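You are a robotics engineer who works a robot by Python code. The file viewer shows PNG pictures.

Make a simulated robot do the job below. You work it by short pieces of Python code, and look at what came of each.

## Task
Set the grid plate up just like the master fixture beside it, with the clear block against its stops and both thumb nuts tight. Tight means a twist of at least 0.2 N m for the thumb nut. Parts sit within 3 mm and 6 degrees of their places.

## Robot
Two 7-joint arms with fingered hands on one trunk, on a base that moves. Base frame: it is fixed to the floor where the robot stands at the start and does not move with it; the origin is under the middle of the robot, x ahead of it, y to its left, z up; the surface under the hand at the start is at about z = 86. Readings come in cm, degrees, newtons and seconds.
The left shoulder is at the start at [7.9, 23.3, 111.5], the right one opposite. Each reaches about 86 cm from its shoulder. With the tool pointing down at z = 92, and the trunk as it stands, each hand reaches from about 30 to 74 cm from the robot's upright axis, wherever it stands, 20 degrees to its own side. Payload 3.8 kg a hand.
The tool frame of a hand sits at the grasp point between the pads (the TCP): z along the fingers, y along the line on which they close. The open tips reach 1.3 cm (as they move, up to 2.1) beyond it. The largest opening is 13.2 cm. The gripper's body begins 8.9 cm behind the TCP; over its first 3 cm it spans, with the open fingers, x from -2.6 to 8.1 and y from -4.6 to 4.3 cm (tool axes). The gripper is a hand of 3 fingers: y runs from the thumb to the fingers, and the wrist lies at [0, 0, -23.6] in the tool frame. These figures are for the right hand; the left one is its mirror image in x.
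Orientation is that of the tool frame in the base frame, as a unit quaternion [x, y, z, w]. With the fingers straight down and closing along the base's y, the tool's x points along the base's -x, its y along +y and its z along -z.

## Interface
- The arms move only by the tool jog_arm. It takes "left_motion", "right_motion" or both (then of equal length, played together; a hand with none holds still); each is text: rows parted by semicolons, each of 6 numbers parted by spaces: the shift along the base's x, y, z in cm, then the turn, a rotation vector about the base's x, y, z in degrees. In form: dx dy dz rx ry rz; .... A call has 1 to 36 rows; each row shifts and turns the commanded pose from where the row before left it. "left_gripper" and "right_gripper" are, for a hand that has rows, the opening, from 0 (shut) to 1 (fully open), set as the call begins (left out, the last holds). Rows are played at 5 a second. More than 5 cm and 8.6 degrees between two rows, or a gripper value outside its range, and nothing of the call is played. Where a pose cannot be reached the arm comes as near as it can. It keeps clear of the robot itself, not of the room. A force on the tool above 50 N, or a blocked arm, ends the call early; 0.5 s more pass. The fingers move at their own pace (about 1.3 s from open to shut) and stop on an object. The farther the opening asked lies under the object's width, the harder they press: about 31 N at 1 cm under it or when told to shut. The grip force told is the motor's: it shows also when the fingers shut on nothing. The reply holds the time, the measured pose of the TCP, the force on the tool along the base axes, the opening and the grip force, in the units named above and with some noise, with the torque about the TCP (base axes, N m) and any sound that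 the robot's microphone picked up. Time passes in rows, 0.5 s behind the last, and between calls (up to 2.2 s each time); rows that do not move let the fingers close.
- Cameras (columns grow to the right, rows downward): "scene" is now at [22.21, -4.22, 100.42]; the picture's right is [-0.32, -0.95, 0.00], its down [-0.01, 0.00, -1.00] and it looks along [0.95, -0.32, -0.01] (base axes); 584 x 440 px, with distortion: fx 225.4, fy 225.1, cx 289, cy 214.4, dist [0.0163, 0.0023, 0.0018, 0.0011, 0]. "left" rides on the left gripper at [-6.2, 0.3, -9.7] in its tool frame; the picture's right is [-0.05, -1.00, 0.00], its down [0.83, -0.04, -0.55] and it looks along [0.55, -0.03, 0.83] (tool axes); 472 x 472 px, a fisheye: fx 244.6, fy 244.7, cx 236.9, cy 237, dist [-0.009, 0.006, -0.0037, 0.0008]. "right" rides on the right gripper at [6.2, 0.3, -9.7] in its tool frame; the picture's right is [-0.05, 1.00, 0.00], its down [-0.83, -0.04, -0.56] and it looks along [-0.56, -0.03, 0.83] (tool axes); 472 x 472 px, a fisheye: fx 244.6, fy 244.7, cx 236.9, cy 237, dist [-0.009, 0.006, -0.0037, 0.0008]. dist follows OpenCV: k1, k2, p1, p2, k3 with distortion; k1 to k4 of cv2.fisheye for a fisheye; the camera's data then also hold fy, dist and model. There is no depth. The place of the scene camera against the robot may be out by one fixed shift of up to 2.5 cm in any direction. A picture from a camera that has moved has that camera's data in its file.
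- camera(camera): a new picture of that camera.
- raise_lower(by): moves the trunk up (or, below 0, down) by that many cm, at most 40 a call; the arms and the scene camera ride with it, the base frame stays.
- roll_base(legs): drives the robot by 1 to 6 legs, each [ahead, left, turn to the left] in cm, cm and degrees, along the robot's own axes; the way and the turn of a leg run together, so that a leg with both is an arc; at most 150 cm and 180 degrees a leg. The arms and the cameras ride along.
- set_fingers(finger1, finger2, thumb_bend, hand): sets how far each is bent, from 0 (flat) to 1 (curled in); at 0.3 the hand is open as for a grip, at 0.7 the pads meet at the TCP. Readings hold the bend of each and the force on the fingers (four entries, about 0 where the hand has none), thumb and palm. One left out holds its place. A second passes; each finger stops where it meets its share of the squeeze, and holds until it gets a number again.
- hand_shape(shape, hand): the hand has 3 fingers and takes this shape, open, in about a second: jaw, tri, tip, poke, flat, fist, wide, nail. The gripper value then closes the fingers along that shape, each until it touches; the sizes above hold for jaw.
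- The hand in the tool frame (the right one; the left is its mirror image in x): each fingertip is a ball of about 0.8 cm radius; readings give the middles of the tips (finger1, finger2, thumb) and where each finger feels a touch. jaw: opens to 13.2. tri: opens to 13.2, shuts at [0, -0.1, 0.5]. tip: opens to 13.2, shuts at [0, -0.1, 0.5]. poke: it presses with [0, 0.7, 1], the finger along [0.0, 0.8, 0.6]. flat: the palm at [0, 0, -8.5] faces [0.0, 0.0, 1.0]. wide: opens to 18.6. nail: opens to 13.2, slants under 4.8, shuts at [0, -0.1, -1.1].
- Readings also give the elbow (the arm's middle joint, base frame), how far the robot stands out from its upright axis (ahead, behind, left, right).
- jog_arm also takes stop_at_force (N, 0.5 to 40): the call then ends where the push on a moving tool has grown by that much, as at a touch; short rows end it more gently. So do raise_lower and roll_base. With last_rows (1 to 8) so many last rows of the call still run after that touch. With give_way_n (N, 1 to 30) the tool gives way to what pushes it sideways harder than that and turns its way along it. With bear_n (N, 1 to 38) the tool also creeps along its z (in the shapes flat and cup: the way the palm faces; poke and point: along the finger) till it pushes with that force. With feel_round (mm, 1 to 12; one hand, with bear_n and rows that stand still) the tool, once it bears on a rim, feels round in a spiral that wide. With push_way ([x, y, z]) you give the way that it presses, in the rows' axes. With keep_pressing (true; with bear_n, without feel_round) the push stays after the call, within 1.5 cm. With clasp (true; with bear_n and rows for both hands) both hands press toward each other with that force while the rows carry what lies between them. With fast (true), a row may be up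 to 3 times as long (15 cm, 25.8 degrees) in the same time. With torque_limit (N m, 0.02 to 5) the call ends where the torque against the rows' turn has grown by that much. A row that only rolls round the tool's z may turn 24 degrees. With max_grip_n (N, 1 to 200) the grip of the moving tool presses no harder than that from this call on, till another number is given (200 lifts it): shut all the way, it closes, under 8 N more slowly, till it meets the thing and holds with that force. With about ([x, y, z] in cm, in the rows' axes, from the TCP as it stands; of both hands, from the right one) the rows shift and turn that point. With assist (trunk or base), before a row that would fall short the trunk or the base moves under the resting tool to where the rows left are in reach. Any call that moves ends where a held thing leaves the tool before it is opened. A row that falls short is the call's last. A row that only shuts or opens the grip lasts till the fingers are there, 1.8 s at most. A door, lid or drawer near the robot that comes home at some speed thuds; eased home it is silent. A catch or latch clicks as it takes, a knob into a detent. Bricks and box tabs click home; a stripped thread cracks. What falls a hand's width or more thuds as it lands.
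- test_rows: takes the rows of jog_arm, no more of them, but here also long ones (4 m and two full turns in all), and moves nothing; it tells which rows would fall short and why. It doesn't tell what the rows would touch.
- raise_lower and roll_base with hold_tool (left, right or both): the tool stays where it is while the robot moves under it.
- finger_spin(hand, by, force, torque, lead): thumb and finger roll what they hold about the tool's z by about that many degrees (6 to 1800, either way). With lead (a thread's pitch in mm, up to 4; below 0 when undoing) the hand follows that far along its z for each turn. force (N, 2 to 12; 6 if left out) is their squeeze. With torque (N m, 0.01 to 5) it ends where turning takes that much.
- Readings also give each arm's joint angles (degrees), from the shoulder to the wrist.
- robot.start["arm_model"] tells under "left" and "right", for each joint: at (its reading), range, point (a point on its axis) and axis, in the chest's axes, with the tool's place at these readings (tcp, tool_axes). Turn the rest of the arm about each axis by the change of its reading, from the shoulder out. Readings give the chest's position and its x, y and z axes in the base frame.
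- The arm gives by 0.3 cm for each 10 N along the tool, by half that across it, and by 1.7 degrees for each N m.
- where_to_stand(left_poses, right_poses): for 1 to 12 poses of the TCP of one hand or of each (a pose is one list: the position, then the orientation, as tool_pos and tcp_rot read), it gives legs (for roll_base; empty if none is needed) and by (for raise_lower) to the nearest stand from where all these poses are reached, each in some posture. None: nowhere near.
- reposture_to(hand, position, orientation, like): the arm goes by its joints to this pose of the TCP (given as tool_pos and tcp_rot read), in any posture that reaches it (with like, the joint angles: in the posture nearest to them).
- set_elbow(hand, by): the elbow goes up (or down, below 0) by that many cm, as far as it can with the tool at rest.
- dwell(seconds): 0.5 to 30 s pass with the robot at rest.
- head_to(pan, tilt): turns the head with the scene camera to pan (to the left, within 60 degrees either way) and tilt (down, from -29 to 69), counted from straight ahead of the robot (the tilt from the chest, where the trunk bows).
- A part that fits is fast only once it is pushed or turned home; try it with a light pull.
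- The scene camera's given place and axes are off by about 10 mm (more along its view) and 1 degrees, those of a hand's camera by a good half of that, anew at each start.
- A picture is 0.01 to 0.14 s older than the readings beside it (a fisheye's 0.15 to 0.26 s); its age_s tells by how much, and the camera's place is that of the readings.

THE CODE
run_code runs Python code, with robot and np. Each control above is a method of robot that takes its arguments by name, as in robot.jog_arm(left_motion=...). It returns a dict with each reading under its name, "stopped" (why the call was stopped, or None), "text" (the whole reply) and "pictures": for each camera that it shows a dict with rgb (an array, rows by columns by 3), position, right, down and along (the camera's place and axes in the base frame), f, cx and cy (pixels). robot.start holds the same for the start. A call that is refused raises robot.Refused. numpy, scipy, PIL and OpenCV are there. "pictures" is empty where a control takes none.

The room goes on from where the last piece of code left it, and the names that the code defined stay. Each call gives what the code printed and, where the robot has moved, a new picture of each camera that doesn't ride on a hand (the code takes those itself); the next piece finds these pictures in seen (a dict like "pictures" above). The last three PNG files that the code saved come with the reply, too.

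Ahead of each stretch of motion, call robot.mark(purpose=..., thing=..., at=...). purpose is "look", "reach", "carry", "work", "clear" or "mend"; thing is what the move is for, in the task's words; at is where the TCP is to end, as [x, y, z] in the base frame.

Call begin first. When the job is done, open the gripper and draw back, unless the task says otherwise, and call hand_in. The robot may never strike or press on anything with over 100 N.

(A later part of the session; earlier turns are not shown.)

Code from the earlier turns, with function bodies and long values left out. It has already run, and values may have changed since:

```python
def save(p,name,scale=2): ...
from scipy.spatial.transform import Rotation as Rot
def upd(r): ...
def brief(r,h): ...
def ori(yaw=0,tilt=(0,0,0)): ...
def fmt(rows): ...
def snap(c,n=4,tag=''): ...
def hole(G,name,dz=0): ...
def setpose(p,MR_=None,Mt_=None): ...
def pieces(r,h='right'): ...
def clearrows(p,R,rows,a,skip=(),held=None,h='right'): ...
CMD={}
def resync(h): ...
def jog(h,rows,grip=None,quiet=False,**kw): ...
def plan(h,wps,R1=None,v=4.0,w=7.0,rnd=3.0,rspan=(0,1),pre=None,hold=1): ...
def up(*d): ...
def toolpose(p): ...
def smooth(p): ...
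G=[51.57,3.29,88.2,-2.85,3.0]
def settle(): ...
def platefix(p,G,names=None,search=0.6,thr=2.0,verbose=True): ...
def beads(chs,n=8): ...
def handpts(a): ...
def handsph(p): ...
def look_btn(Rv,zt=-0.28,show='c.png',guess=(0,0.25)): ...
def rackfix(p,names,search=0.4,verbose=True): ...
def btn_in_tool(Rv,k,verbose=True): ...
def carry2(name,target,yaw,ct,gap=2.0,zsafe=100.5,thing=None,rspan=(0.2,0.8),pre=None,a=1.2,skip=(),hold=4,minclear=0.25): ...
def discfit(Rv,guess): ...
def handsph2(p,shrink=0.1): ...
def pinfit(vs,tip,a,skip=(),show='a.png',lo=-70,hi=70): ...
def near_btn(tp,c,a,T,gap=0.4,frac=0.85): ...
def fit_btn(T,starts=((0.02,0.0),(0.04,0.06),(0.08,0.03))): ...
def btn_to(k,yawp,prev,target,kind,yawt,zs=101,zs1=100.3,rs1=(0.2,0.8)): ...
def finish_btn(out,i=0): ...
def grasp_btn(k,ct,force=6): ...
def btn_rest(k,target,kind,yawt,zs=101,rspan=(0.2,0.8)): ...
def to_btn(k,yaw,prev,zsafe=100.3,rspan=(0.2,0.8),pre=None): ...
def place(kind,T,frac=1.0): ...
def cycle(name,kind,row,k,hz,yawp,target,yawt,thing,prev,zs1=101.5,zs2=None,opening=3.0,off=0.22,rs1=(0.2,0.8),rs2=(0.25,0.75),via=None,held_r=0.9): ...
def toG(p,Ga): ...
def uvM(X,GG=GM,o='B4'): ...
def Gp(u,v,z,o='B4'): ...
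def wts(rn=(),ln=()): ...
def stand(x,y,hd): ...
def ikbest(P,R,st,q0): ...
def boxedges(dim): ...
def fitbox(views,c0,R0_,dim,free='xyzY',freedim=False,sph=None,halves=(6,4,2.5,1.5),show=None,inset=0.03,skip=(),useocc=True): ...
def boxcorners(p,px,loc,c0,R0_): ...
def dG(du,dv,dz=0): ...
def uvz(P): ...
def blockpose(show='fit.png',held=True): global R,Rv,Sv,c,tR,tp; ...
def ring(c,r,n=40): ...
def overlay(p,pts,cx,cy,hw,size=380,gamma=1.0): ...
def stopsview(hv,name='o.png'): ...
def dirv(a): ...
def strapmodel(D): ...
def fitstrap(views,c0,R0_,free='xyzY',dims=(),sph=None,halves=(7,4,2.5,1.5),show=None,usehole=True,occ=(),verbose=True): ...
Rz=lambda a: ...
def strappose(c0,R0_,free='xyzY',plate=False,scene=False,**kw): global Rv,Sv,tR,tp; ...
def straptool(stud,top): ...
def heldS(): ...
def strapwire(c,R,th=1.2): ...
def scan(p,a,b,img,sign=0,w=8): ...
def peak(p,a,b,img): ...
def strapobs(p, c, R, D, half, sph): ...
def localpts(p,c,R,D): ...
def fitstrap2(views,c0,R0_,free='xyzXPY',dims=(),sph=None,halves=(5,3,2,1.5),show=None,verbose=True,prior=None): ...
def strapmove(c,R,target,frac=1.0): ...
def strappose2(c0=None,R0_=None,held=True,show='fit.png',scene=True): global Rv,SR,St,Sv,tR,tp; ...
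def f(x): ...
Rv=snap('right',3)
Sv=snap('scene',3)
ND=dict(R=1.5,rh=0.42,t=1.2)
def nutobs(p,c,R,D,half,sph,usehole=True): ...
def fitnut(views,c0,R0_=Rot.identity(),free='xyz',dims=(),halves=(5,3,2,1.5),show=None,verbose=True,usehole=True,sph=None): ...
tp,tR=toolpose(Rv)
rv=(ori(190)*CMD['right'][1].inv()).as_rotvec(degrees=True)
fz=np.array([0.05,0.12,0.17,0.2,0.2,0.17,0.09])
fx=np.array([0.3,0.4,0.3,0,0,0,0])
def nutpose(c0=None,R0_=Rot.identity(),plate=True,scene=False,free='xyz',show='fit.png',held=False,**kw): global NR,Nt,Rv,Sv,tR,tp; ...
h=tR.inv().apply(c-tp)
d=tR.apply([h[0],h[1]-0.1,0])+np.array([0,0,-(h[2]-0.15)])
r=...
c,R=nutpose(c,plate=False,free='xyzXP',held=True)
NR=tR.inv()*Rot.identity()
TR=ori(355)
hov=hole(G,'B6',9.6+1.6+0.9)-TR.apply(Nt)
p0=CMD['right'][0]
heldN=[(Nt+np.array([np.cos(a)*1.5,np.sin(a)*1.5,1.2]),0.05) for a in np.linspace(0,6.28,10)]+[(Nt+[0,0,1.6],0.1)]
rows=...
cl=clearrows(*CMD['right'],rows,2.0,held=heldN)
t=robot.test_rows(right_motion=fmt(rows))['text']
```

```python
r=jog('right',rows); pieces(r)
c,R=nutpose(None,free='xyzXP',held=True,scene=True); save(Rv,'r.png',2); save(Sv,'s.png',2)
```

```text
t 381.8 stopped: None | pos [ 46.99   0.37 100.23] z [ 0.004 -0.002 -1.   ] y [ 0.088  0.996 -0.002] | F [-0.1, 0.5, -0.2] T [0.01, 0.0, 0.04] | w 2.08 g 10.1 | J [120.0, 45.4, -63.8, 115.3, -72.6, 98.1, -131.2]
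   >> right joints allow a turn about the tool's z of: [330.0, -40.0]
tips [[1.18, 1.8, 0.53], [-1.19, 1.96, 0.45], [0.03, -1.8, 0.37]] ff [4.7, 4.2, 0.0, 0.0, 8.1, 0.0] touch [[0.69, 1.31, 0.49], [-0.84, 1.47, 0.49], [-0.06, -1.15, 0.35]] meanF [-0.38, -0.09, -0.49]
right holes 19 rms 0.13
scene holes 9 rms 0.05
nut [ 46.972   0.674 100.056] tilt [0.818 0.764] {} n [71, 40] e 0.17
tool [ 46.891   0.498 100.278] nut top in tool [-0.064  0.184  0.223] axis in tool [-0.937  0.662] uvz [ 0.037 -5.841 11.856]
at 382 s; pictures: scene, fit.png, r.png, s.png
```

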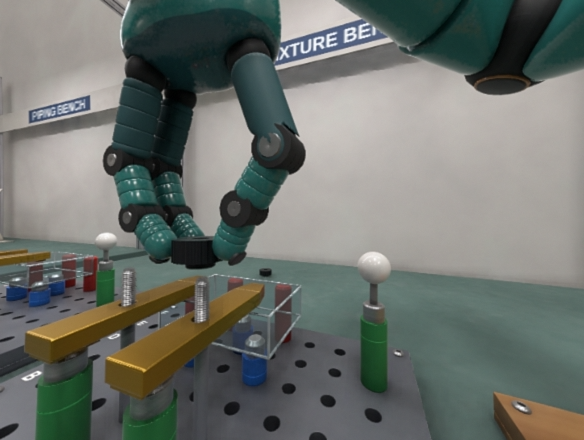

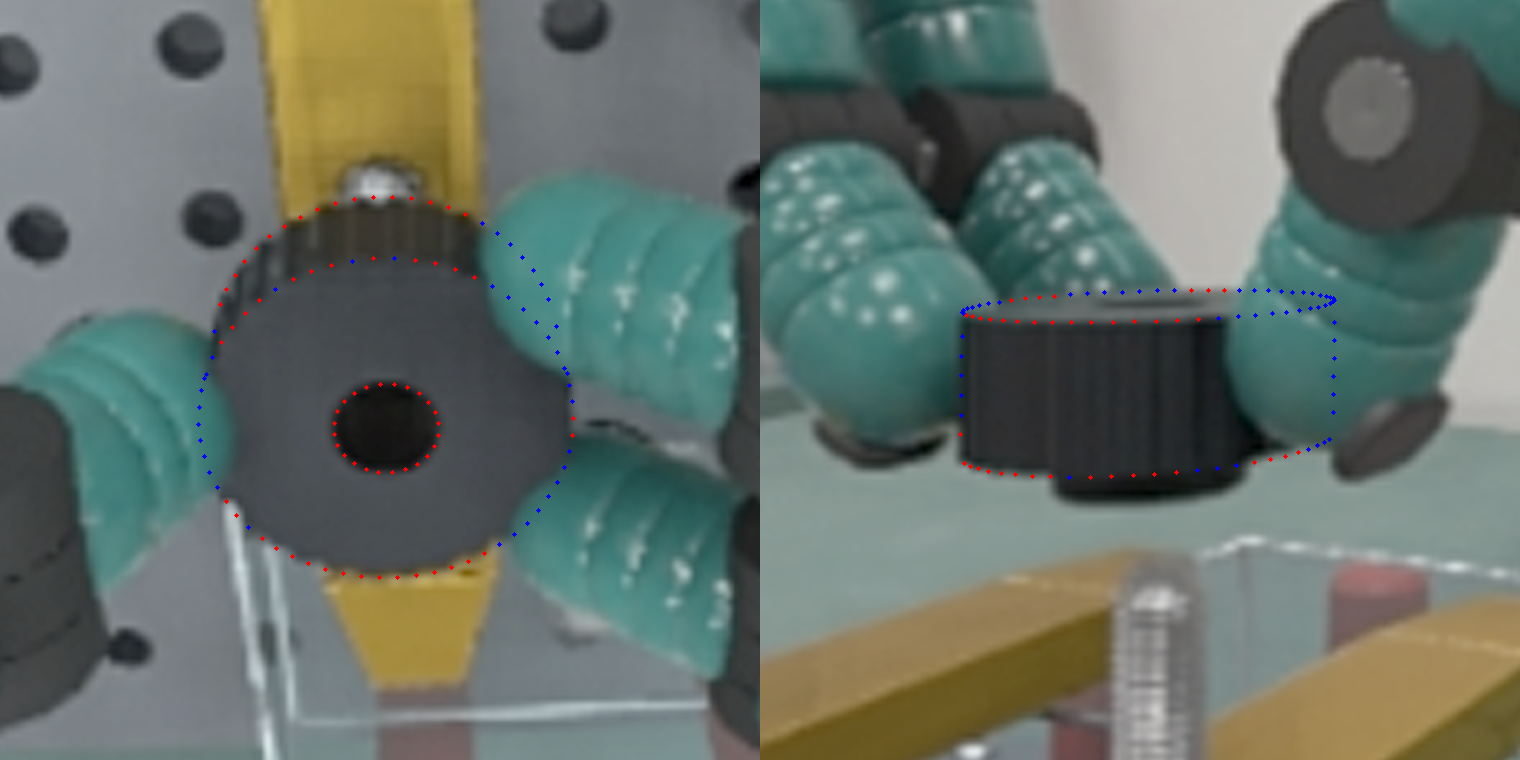

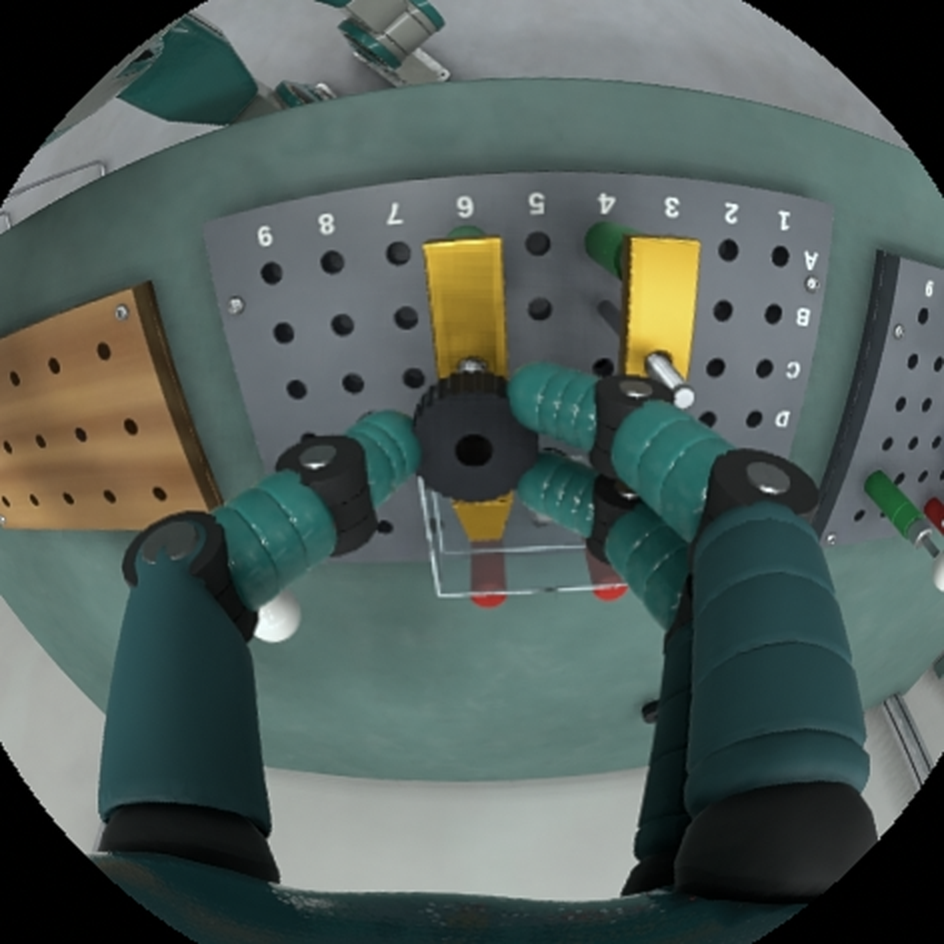

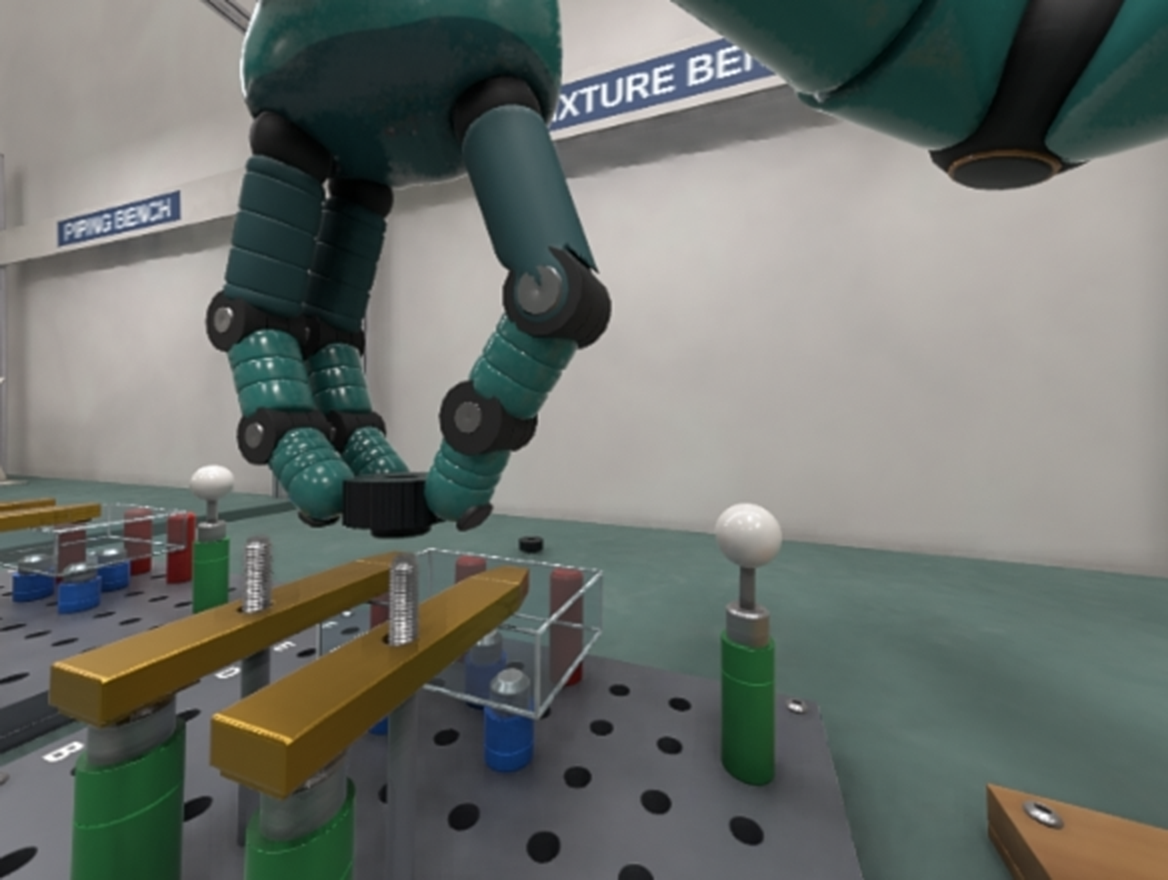

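```python
b=c+R.apply([0,0,-1.2]); d=hole(G,'B6',9.6+0.4+0.27)-b; print(d)
rv=np.degrees(np.cross(R.apply([0,0,1]),[0,0,1]))*0.6; print(rv)
fz=np.array([0.2,0.4,0.3,0.1]); fx=np.array([0.5,0.4,0.1,0])
rows=np.r_[np.c_[fx*d[0],fx*d[1],fz*d[2],np.outer(fx,rv)],np.zeros((4,6))]
r=jog('right',rows,stop_at_force=3); pieces(r)
c,R=nutpose(None,free='xyzXP',held=True,scene=True); print('hub bottom',uvz(c+R.apply([0,0,-1.6])))
```

```text
[-0.028 -0.14  -0.386]
[ 0.458 -0.491  0.   ]
t 383.6 stopped: None | pos [46.78  0.15 99.92] z [ 0.012 -0.001 -1.   ] y [0.086 0.996 0.001] | F [-0.8, -0.1, -1.2] T [0.03, -0.02, -0.03] | w 2.07 g 10.1 | J [119.8, 45.6, -64.0, 116.1, -73.3, 97.9, -130.6]
   >> right joints allow a turn about the tool's z of: [330.0, -40.0]
tips [[1.18, 1.8, 0.53], [-1.19, 1.96, 0.45], [0.03, -1.8, 0.37]] ff [4.2, 4.8, 0.0, 0.0, 8.3, 0.0] touch [[0.77, 1.31, 0.52], [-0.75, 1.56, 0.47], [-0.04, -1.22, 0.4]] meanF [-0.21, 0.02, -0.56]
right holes 19 rms 0.07
scene holes 9 rms 0.05
nut [46.967  0.52  99.707] tilt [-0.131  0.542] {} n [74, 38] e 0.20
tool [46.894  0.345 99.929] nut top in tool [-0.055  0.181  0.222] axis in tool [-0.45   0.495] uvz [ 0.041 -5.995 11.507]
hub bottom [ 0.045 -6.01   9.907]
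at 384 s; pictures: scene, fit.png
```

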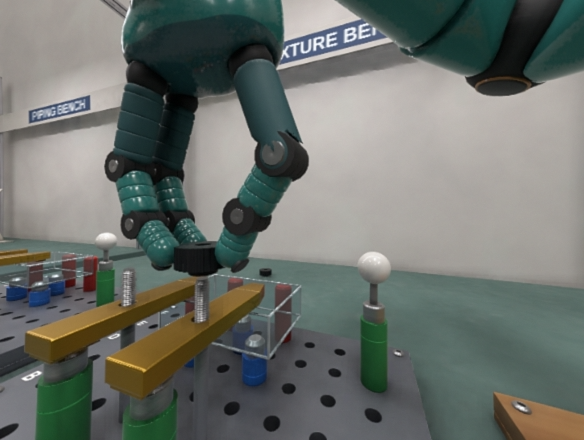

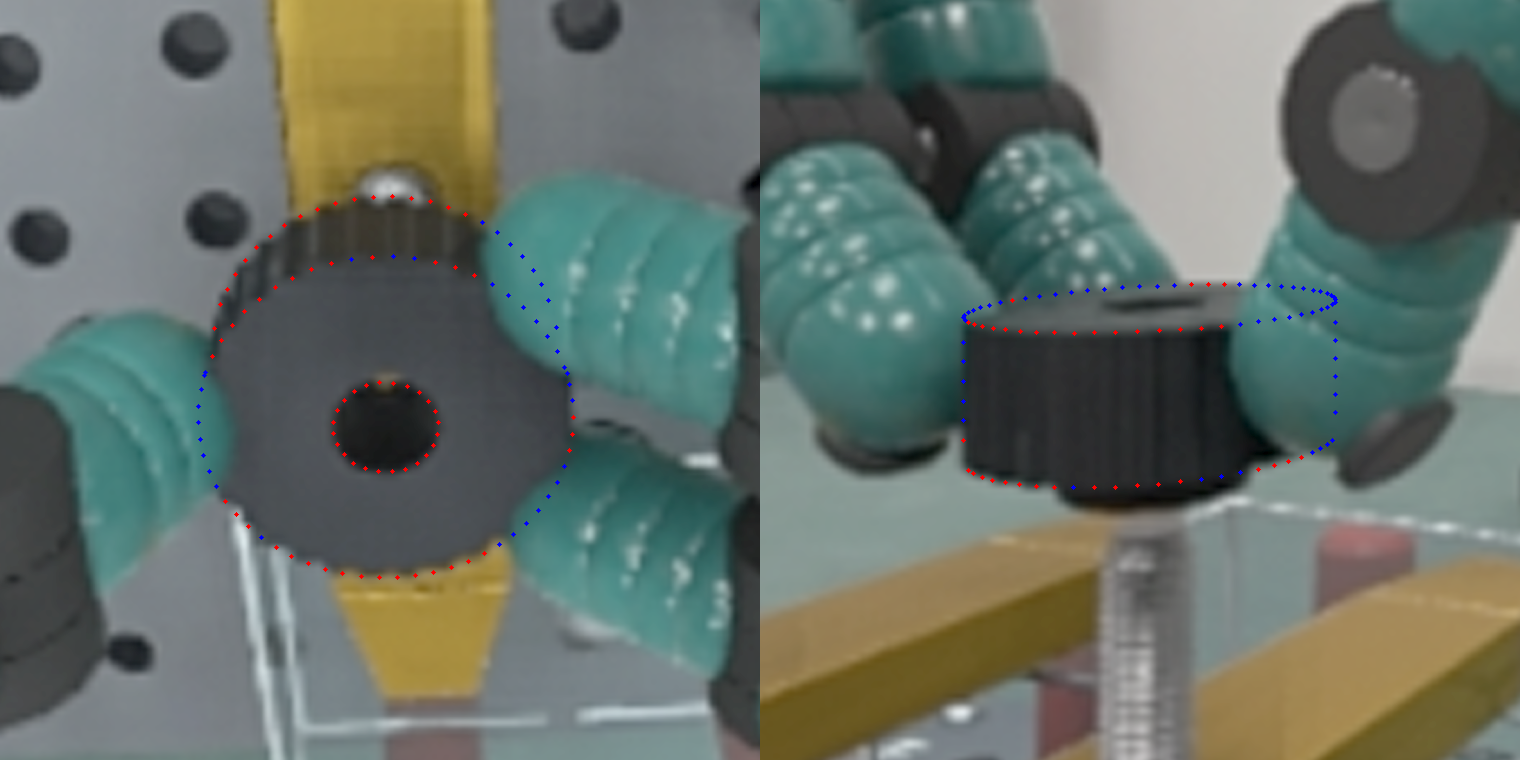

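```python
rows=np.array(up(-0.1,-0.1,-0.1,-0.08,-0.08,-0.08,-0.08,-0.08,-0.08,-0.08,0,0),float); rows[0,:3]+=dG(-0.04,0.01)
r=jog('right',rows,stop_at_force=2.5); pieces(r)
r=settle(); pieces(r)
c,R=nutpose(None,free='xyzXP',held=True,scene=True); print('hub bottom',uvz(c+R.apply([0,0,-1.6])))
```

```text
t 386.2 stopped: None | pos [46.8   0.2  99.12] z [ 0.012 -0.001 -1.   ] y [0.086 0.996 0.001] | F [0.6, -0.4, 0.6] T [0.01, -0.01, 0.02] | w 2.07 g 10.2 | J [119.0, 45.3, -64.5, 116.7, -74.3, 97.3, -130.2]
   >> right joints allow a turn about the tool's z of: [330.0, -40.0]
tips [[1.18, 1.8, 0.53], [-1.19, 1.96, 0.45], [0.03, -1.8, 0.37]] ff [4.0, 5.4, 0.1, 0.0, 8.1, 0.1] touch [[0.86, 1.34, 0.43], [-0.85, 1.56, 0.55], [-0.07, -1.19, 0.34]] meanF [0.52, 0.63, -0.17]
tips [[1.18, 1.8, 0.53], [-1.19, 1.96, 0.45], [0.03, -1.8, 0.37]] ff [4.1, 5.3, 0.0, 0.0, 8.1, 0.0] touch [[0.85, 1.32, 0.43], [-0.89, 1.5, 0.54], [-0.01, -1.22, 0.46]] meanF [0.96, 0.29, -0.27]
right holes 19 rms 0.10
scene holes 9 rms 0.04
nut [46.831  0.551 98.906] tilt [-1.128  0.572] {} n [65, 38] e 0.16
tool [46.757  0.371 99.113] nut top in tool [-0.055  0.187  0.208] axis in tool [0.457 0.483] uvz [-0.096 -5.971 10.706]
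hub bottom [-0.064 -5.985  9.107]
at 387 s; pictures: scene, fit.png
```

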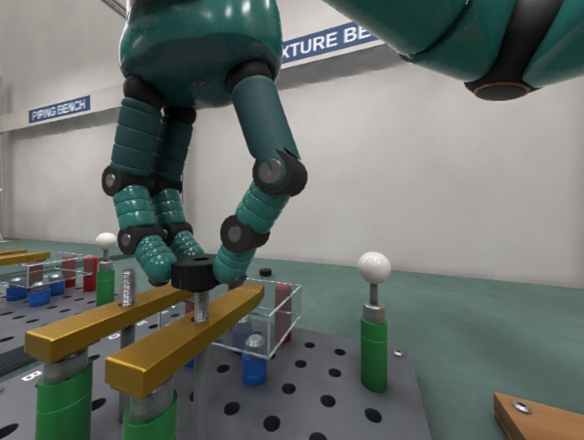

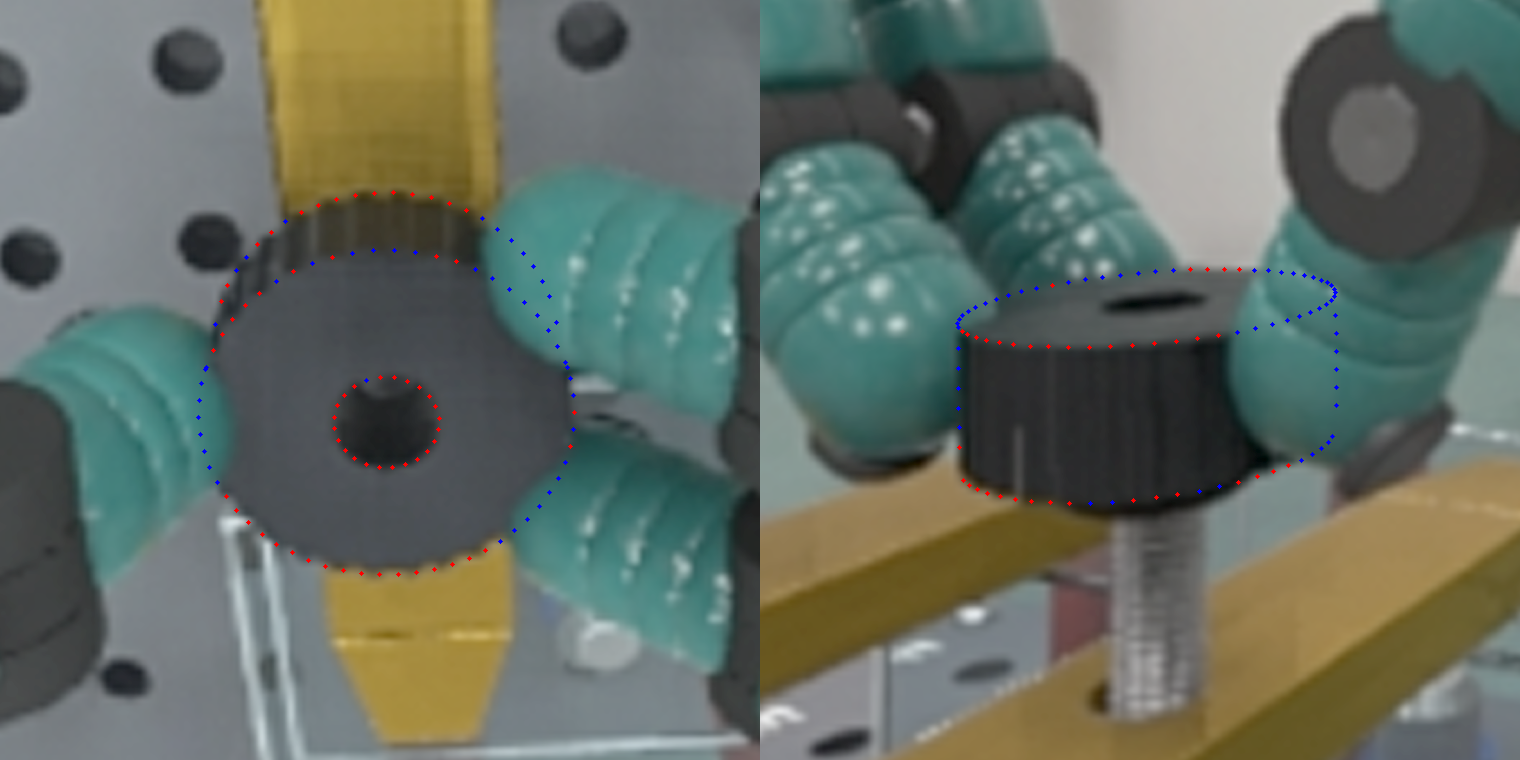

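```python
rows=np.array(up(*[-0.08]*12,0,0),float); rows[0,:3]+=dG(0.05,0.0)
r=jog('right',rows,stop_at_force=2.5); pieces(r)
r=settle(); pieces(r)
c,R=nutpose(None,free='xyzXP',held=True,scene=True); print('hub bottom',uvz(c+R.apply([0,0,-1.6])))
```

```text
t 389.7 stopped: None | pos [46.89  0.3  98.05] z [ 0.012 -0.001 -1.   ] y [0.086 0.996 0.001] | F [0.2, -0.1, -0.9] T [0.01, 0.01, 0.03] | w 2.07 g 9.7 | J [118.0, 45.1, -65.1, 117.2, -75.6, 96.7, -130.1]
   >> right joints allow a turn about the tool's z of: [330.0, -40.0]
tips [[1.18, 1.8, 0.53], [-1.14, 1.91, 0.45], [0.03, -1.8, 0.37]] ff [4.1, 4.9, 0.0, 0.0, 8.3, 0.0] touch [[0.83, 1.27, 0.5], [-0.83, 1.51, 0.51], [-0.11, -1.19, 0.47]] meanF [0.06, -0.41, -0.54]
tips [[1.18, 1.8, 0.53], [-1.14, 1.91, 0.45], [0.03, -1.8, 0.37]] ff [4.2, 5.1, 0.0, 0.0, 8.5, 0.0] touch [[0.81, 1.29, 0.47], [-0.83, 1.44, 0.5], [-0.11, -1.19, 0.35]] meanF [0.36, 0.06, -0.7]
right holes 19 rms 0.08
scene holes 9 rms 0.05
nut [46.901  0.565 97.872] tilt [-0.719  0.559] {} n [66, 36] e 0.24
tool [46.825  0.398 98.089] nut top in tool [-0.058  0.173  0.218] axis in tool [0.093 0.473] uvz [-0.028 -5.954  9.672]
hub bottom [-0.007 -5.968  8.072]
at 390 s; pictures: scene, fit.png
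```

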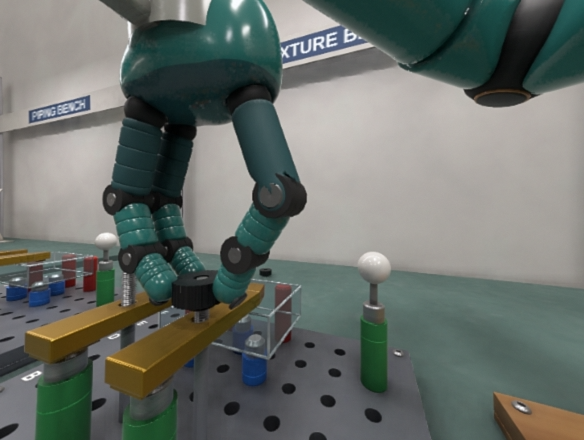

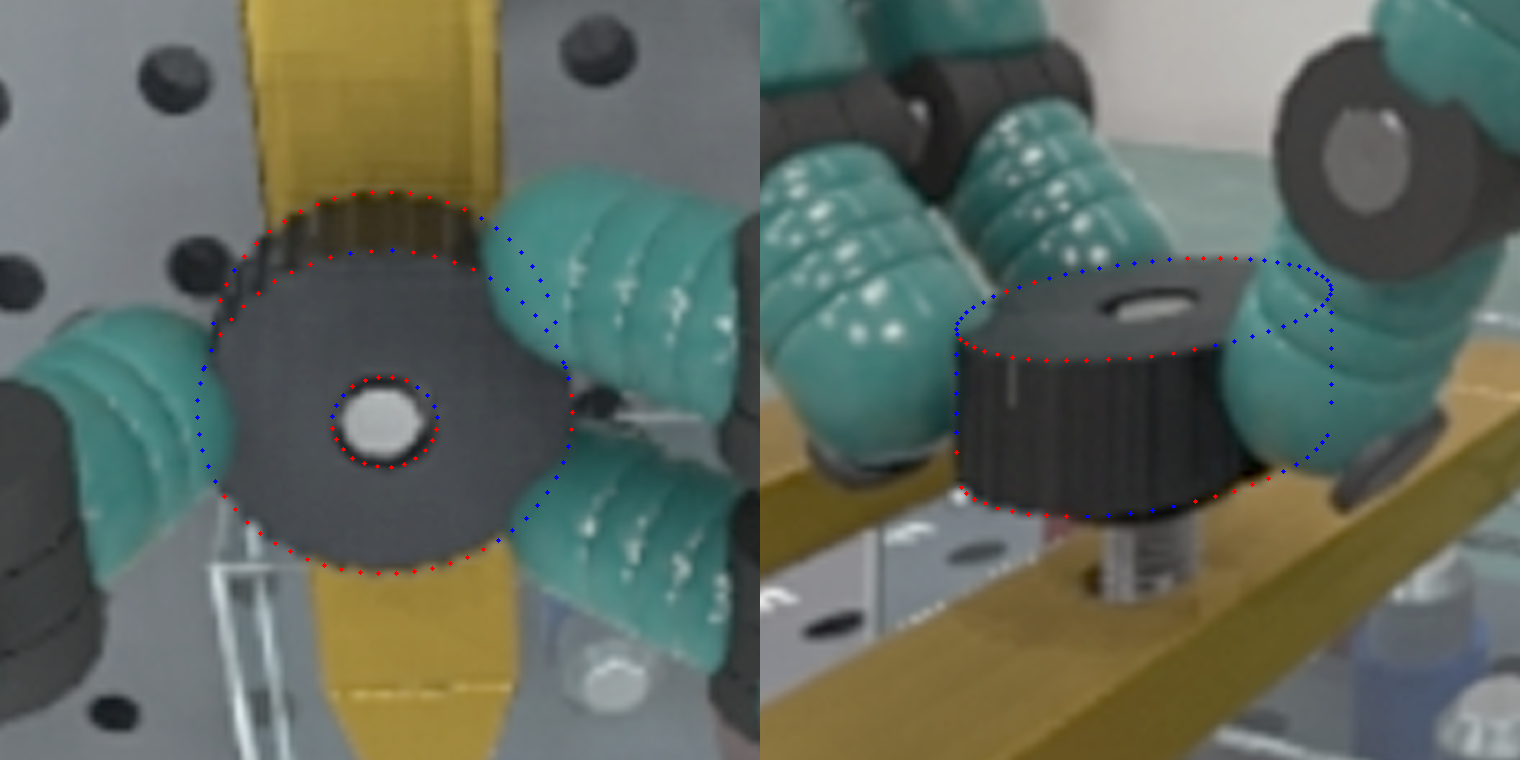

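```python
rows=np.array(up(*[-0.07]*11,0,0),float); rows[0,:3]+=dG(0.01,-0.03)
r=jog('right',rows,stop_at_force=2.5); pieces(r)
r=settle(); pieces(r)
c,R=nutpose(None,free='xyzXP',held=True,scene=True,usehole=False); print('hub bottom',uvz(c+R.apply([0,0,-1.6])))
```

```text
t 391.6 stopped: stopped in row 4 (right hand): the force on the tool changed by as much as was asked; the commanded pose now lies on the row's line, as far along as the tool got | pos [46.9   0.23 97.87] z [ 0.012 -0.001 -1.   ] y [0.086 0.996 0.001] | F [-0.1, 0.7, -2.1] T [0.02, -0.01, -0.01] | w 2.05 g 10.1 | J [117.7, 45.2, -65.2, 117.5, -75.8, 96.5, -130.1]
   >> right joints allow a turn about the tool's z of: [330.0, -40.0]
   >> stopped in row 4 (right hand): the force on the tool changed by as much as was asked; the commanded pose now lies on the row's line, as far along as the tool got
tips [[1.18, 1.8, 0.53], [-1.17, 2.02, 0.53], [0.03, -1.8, 0.37]] ff [4.5, 5.4, 0.0, 0.0, 7.6, 0.0] touch [[0.81, 1.29, 0.5], [-0.79, 1.53, 0.49], [-0.17, -1.22, 0.35]] meanF None
tips [[1.18, 1.8, 0.53], [-1.17, 2.02, 0.53], [0.03, -1.8, 0.37]] ff [4.6, 5.5, 0.0, 0.1, 7.6, 0.1] touch [[0.73, 1.29, 0.42], [-0.72, 1.51, 0.48], [-0.05, -1.19, 0.42]] meanF [-0.01, 1.38, -1.95]
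right holes 18 rms 0.07
scene holes 9 rms 0.04
nut [46.924  0.527 97.707] tilt [ 0.584 -0.31 ] {} n [53, 39] e 0.19
tool [46.855  0.334 97.921] nut top in tool [-0.048  0.198  0.214] axis in tool [-1.317 -0.193] uvz [-0.003 -5.991  9.507]
hub bottom [-0.02  -5.983  7.907]
at 392 s; pictures: scene, fit.png
```

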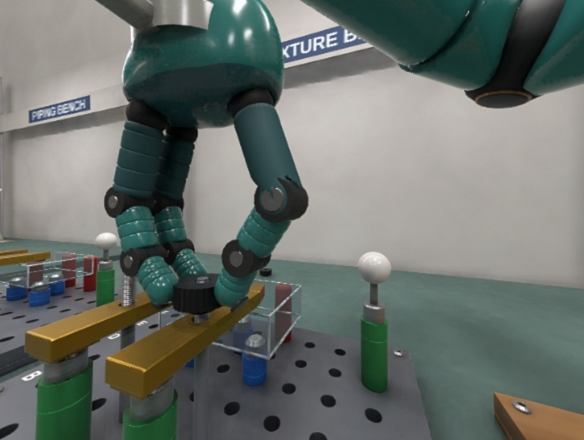

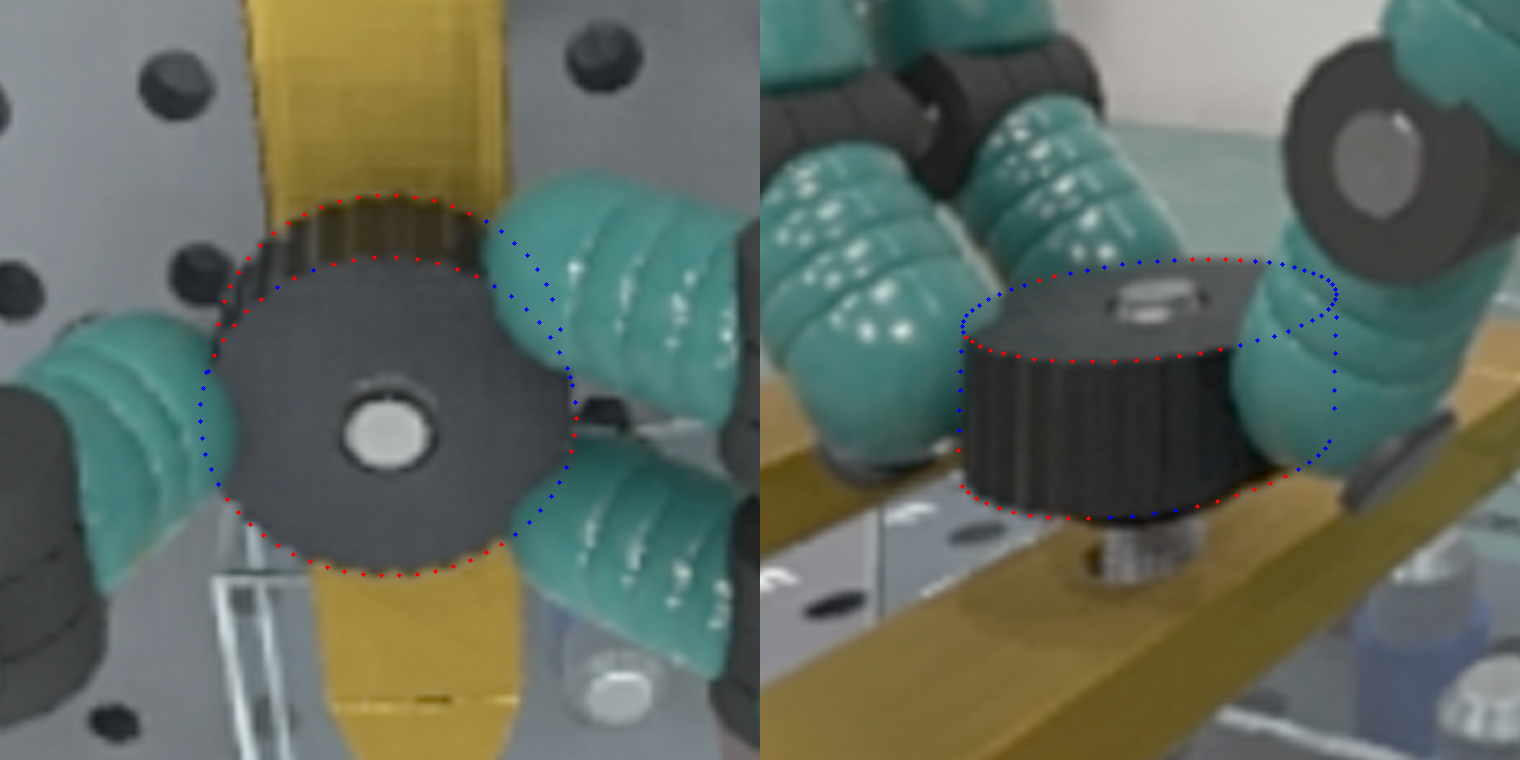

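```python
def screwrows(off,angles,pitch,pre=(0,0,0)):
    # off: vector from the stud axis to the TCP (base frame); angles: clockwise steps in degrees
    rows=[]; o=np.array(off,float); o[2]=0
    for i,a in enumerate(angles):
        o2=Rz(-a).apply(o); d=o2-o+[0,0,-pitch*a/360]; o=o2
        rows.append([*d,0,0,-a])
    rows=np.array(rows); rows[0,:3]+=pre; return rows
robot.mark(purpose='work',thing='thumb nut on B6',at=[46.9,0.4,97.5])
off=tp-c; print(off); z_start=uvz(c)[2]
ang=[6,14]+[20]*13+[12,5]; print(sum(ang))
rows=np.r_[screwrows(off,ang,0.125,pre=(0,0.02,-0.06)),np.zeros((4,6))]
try:
    r=jog('right',rows,torque_limit=0.15)
except robot.Refused as e:
    print('refused',e)
pieces(r)
```

```text
[-0.068 -0.193  0.213]
297
t 396.3 stopped: None | pos [47.09  0.24 97.74] z [ 0.006  0.017 -1.   ] y [-0.85   0.526  0.004] | F [-0.9, 0.9, 0.4] T [0.0, 0.03, 0.03] | w 2.0 g 9.9 | J [146.2, 50.0, -98.8, 118.3, -61.4, 69.5, 156.2]
   >> right joints allow a turn about the tool's z of: [30.0, -340.0]
tips [[1.21, 1.77, 0.66], [-1.24, 1.88, 0.5], [0.03, -1.8, 0.37]] ff [4.6, 5.4, 0.1, 0.0, 8.1, 0.0] touch [[0.87, 1.25, 0.65], [-0.79, 1.48, 0.56], [-0.11, -1.25, 0.44]] meanF [-0.16, 1.11, 0.19]
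at 396 s; pictures: scene
```

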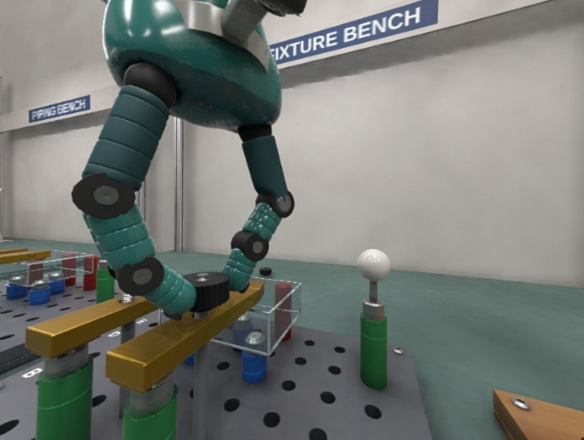

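```python
c,R=nutpose(c-[0,0,0.1],free='xyz',held=True,scene=True,usehole=False); print('sank',z_start-uvz(c)[2]); save(Rv,'r.png',2); save(Sv,'s.png',2)
print(r['text'])
```

```text
right holes 20 rms 0.13
scene holes 8 rms 0.05
nut [46.955  0.582 97.594] tilt [0. 0.] {} n [49, 43] e 0.28
tool [47.065  0.43  97.808] nut top in tool [-0.068  0.173  0.215] axis in tool [-0.532  0.214] uvz [ 0.025 -5.934  9.394]
sank 0.11282517647789803
t: 396.3
left_tool_pos: [39.99, 40.26, 103.89]
left_tcp_rot: [-0.301, 0.953, -0.001, -0.001]
left_contact_force: [0.1, 0.7, 0.1]
left_mean force: [-0.08, -0.12, -0.07]
left_torque: [0.01, 0.01, 0.03]
left_gripper_width: 13.2
left_grip_force: 0.0
left_shape: jaw
left_bend: [0.3, 0.3, 0.3]
left_finger forces: [0.0, 0.0, 0.1, 0.0, 0.0, 0.0]
left_fingertips: [[-1.21, 7.34, 0.48], [1.2, 7.42, 0.49], [-0.03, -7.48, 0.4]]
left_joint angles: [123.3, 81.5, -82.5, 83.6, -72.9, 99.8, -59.7]
left_elbow: [11.35, 34.77, 121.55]
right_tool_pos: [47.09, 0.24, 97.74]
right_tcp_rot: [-0.487, 0.874, 0.006, 0.007]
right_contact_force: [-0.9, 0.9, 0.4]
right_mean force: [-0.16, 1.11, 0.19]
right_torque: [0.0, 0.03, 0.03]
right_gripper_width: 2.0
right_grip_force: 9.9
right_shape: tip
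right_bend: [0.64, 0.63, 0.64]
right_finger forces: [4.6, 5.4, 0.1, 0.0, 8.1, 0.0]
right_fingertips: [[1.21, 1.77, 0.66], [-1.24, 1.88, 0.5], [0.03, -1.8, 0.37]]
right_touch: [[0.87, 1.25, 0.65], [-0.79, 1.48, 0.56], [-0.11, -1.25, 0.44]]
right_joint angles: [146.2, 50.0, -98.8, 118.3, -61.4, 69.5, 156.2]
right_elbow: [60.78, -25.04, 130.31]
right joints allow a turn about the tool's z of: [30.0, -340.0]
trunk travel left (down, up): [-40.2, 8.0]
robot x, y, heading: [15.52, -19.83, 35.0]
stands out: [62.7, 28.0, 54.3, 37.1]
chest position: [18.48, -17.5, 110.06]
chest axes: [[0.7495, 0.525, -0.4033], [-0.5738, 0.819, 0.0], [0.3303, 0.2314, 0.9151]]
head pan, tilt: [-16.9, 0.0]
at 396 s; pictures: fit.png, r.png, s.png
```

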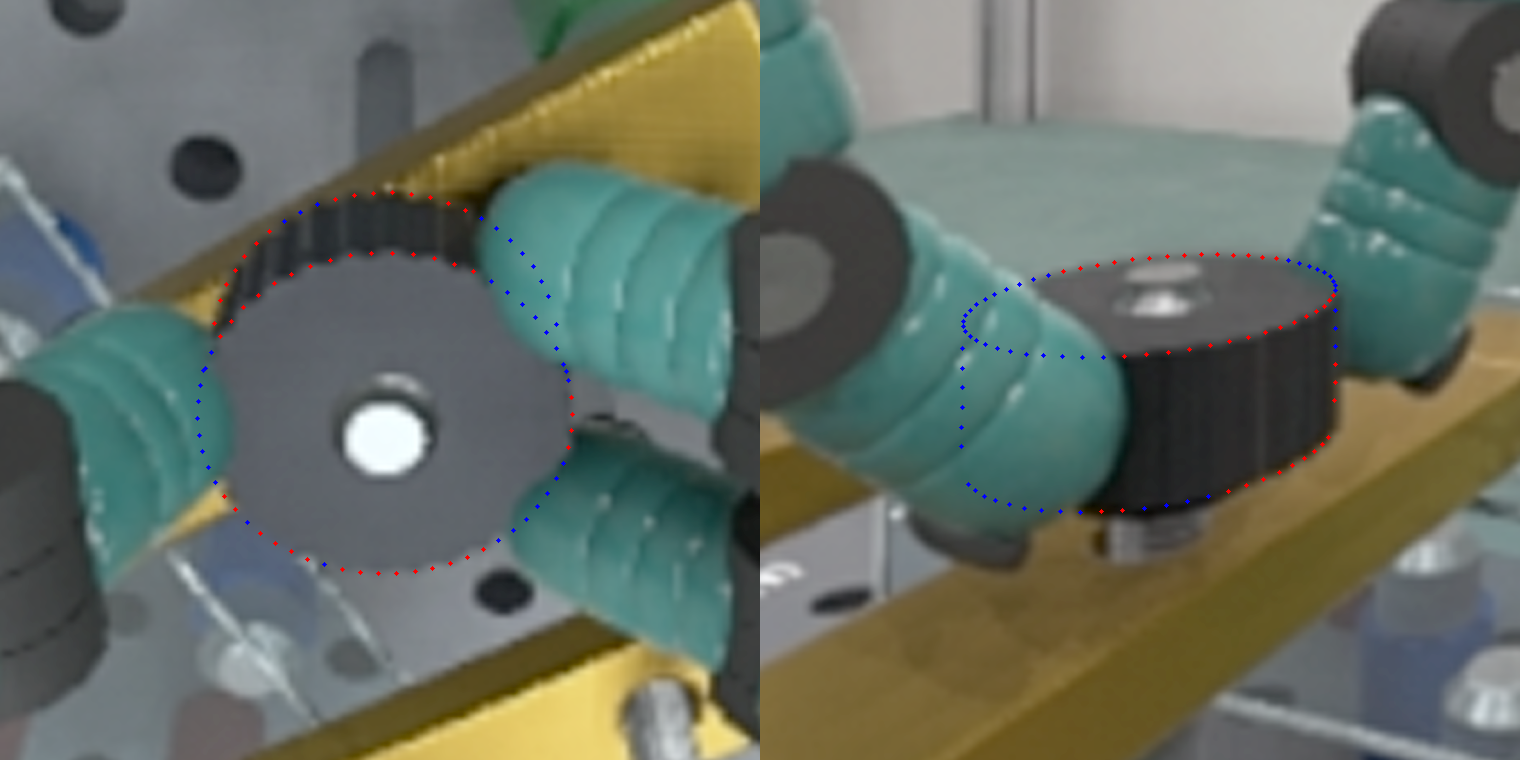

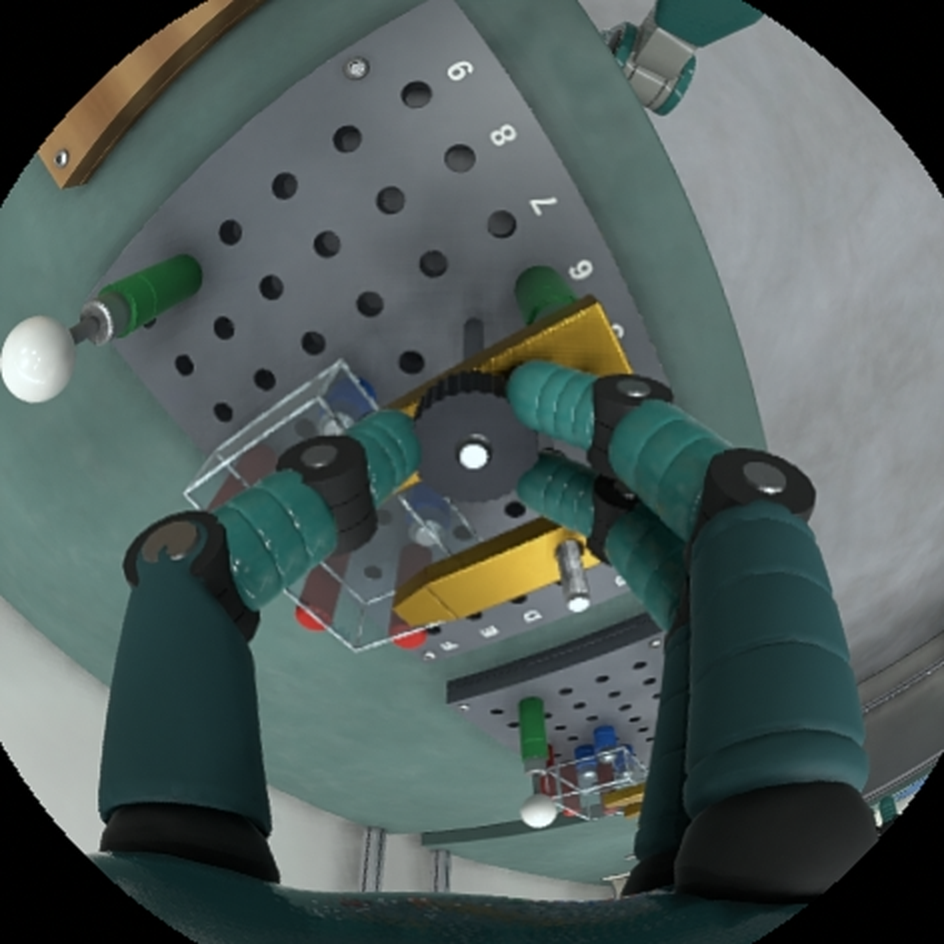

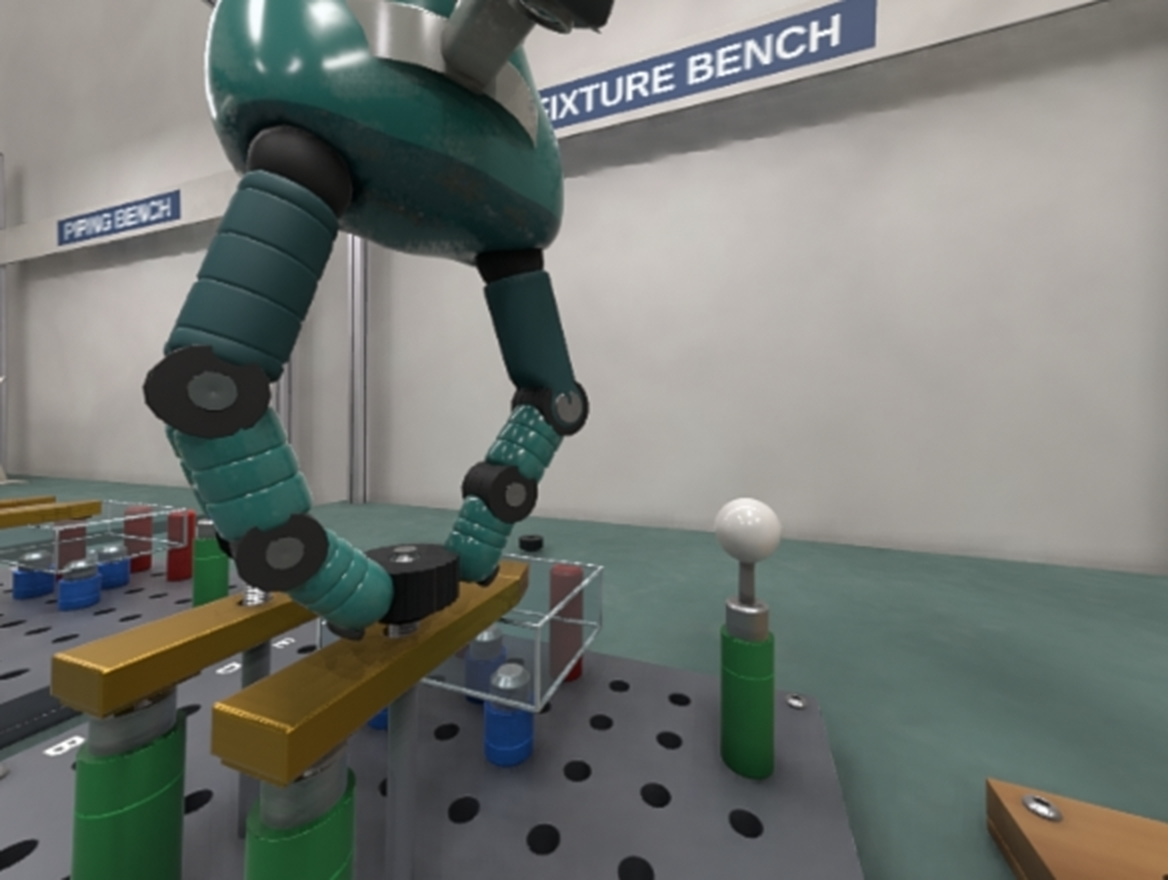

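```python
z_start=uvz(c)[2]
r=upd(robot.finger_spin(hand='right',by=360,force=8,torque=0.3,lead=1.25)); brief(r,'right'); pieces(r); resync('right')
c,R=nutpose(c-[0,0,0.1],free='xyz',held=True,scene=True,usehole=False); print('sank',z_start-uvz(c)[2]); save(Rv,'r.png',2); save(Sv,'s.png',2)
```

```text
t 422.9 stopped: None | pos [46.87  0.52 97.62] z [ 0.009  0.012 -1.   ] y [-0.866  0.5   -0.002] | F [-0.3, -0.4, 0.6] T [0.01, -0.01, 0.0] | w 2.94 g 0.1 | J [125.4, 48.1, -74.2, 117.9, -72.6, 88.3, 162.7]
   >> fingers rolled: 360.0
   >> strokes: 3
tips [[1.19, 2.31, 0.61], [-1.23, 2.37, 0.51], [0.04, -2.46, 0.45]] ff [0.0, 0.0, 0.0, 0.0, 0.1, 0.0] touch None meanF [-0.04, -0.07, 0.16]
right holes 21 rms 0.12
scene holes 9 rms 0.19
nut [46.945  0.528 97.518] tilt [0. 0.] {} n [79, 72] e 0.33
tool [46.905  0.607 97.675] nut top in tool [ 0.05  -0.073  0.157] axis in tool [-0.557 -0.293] uvz [ 0.018 -5.988  9.318]
sank 0.07653474829560025
at 423 s; pictures: scene, fit.png, r.png, s.png
```

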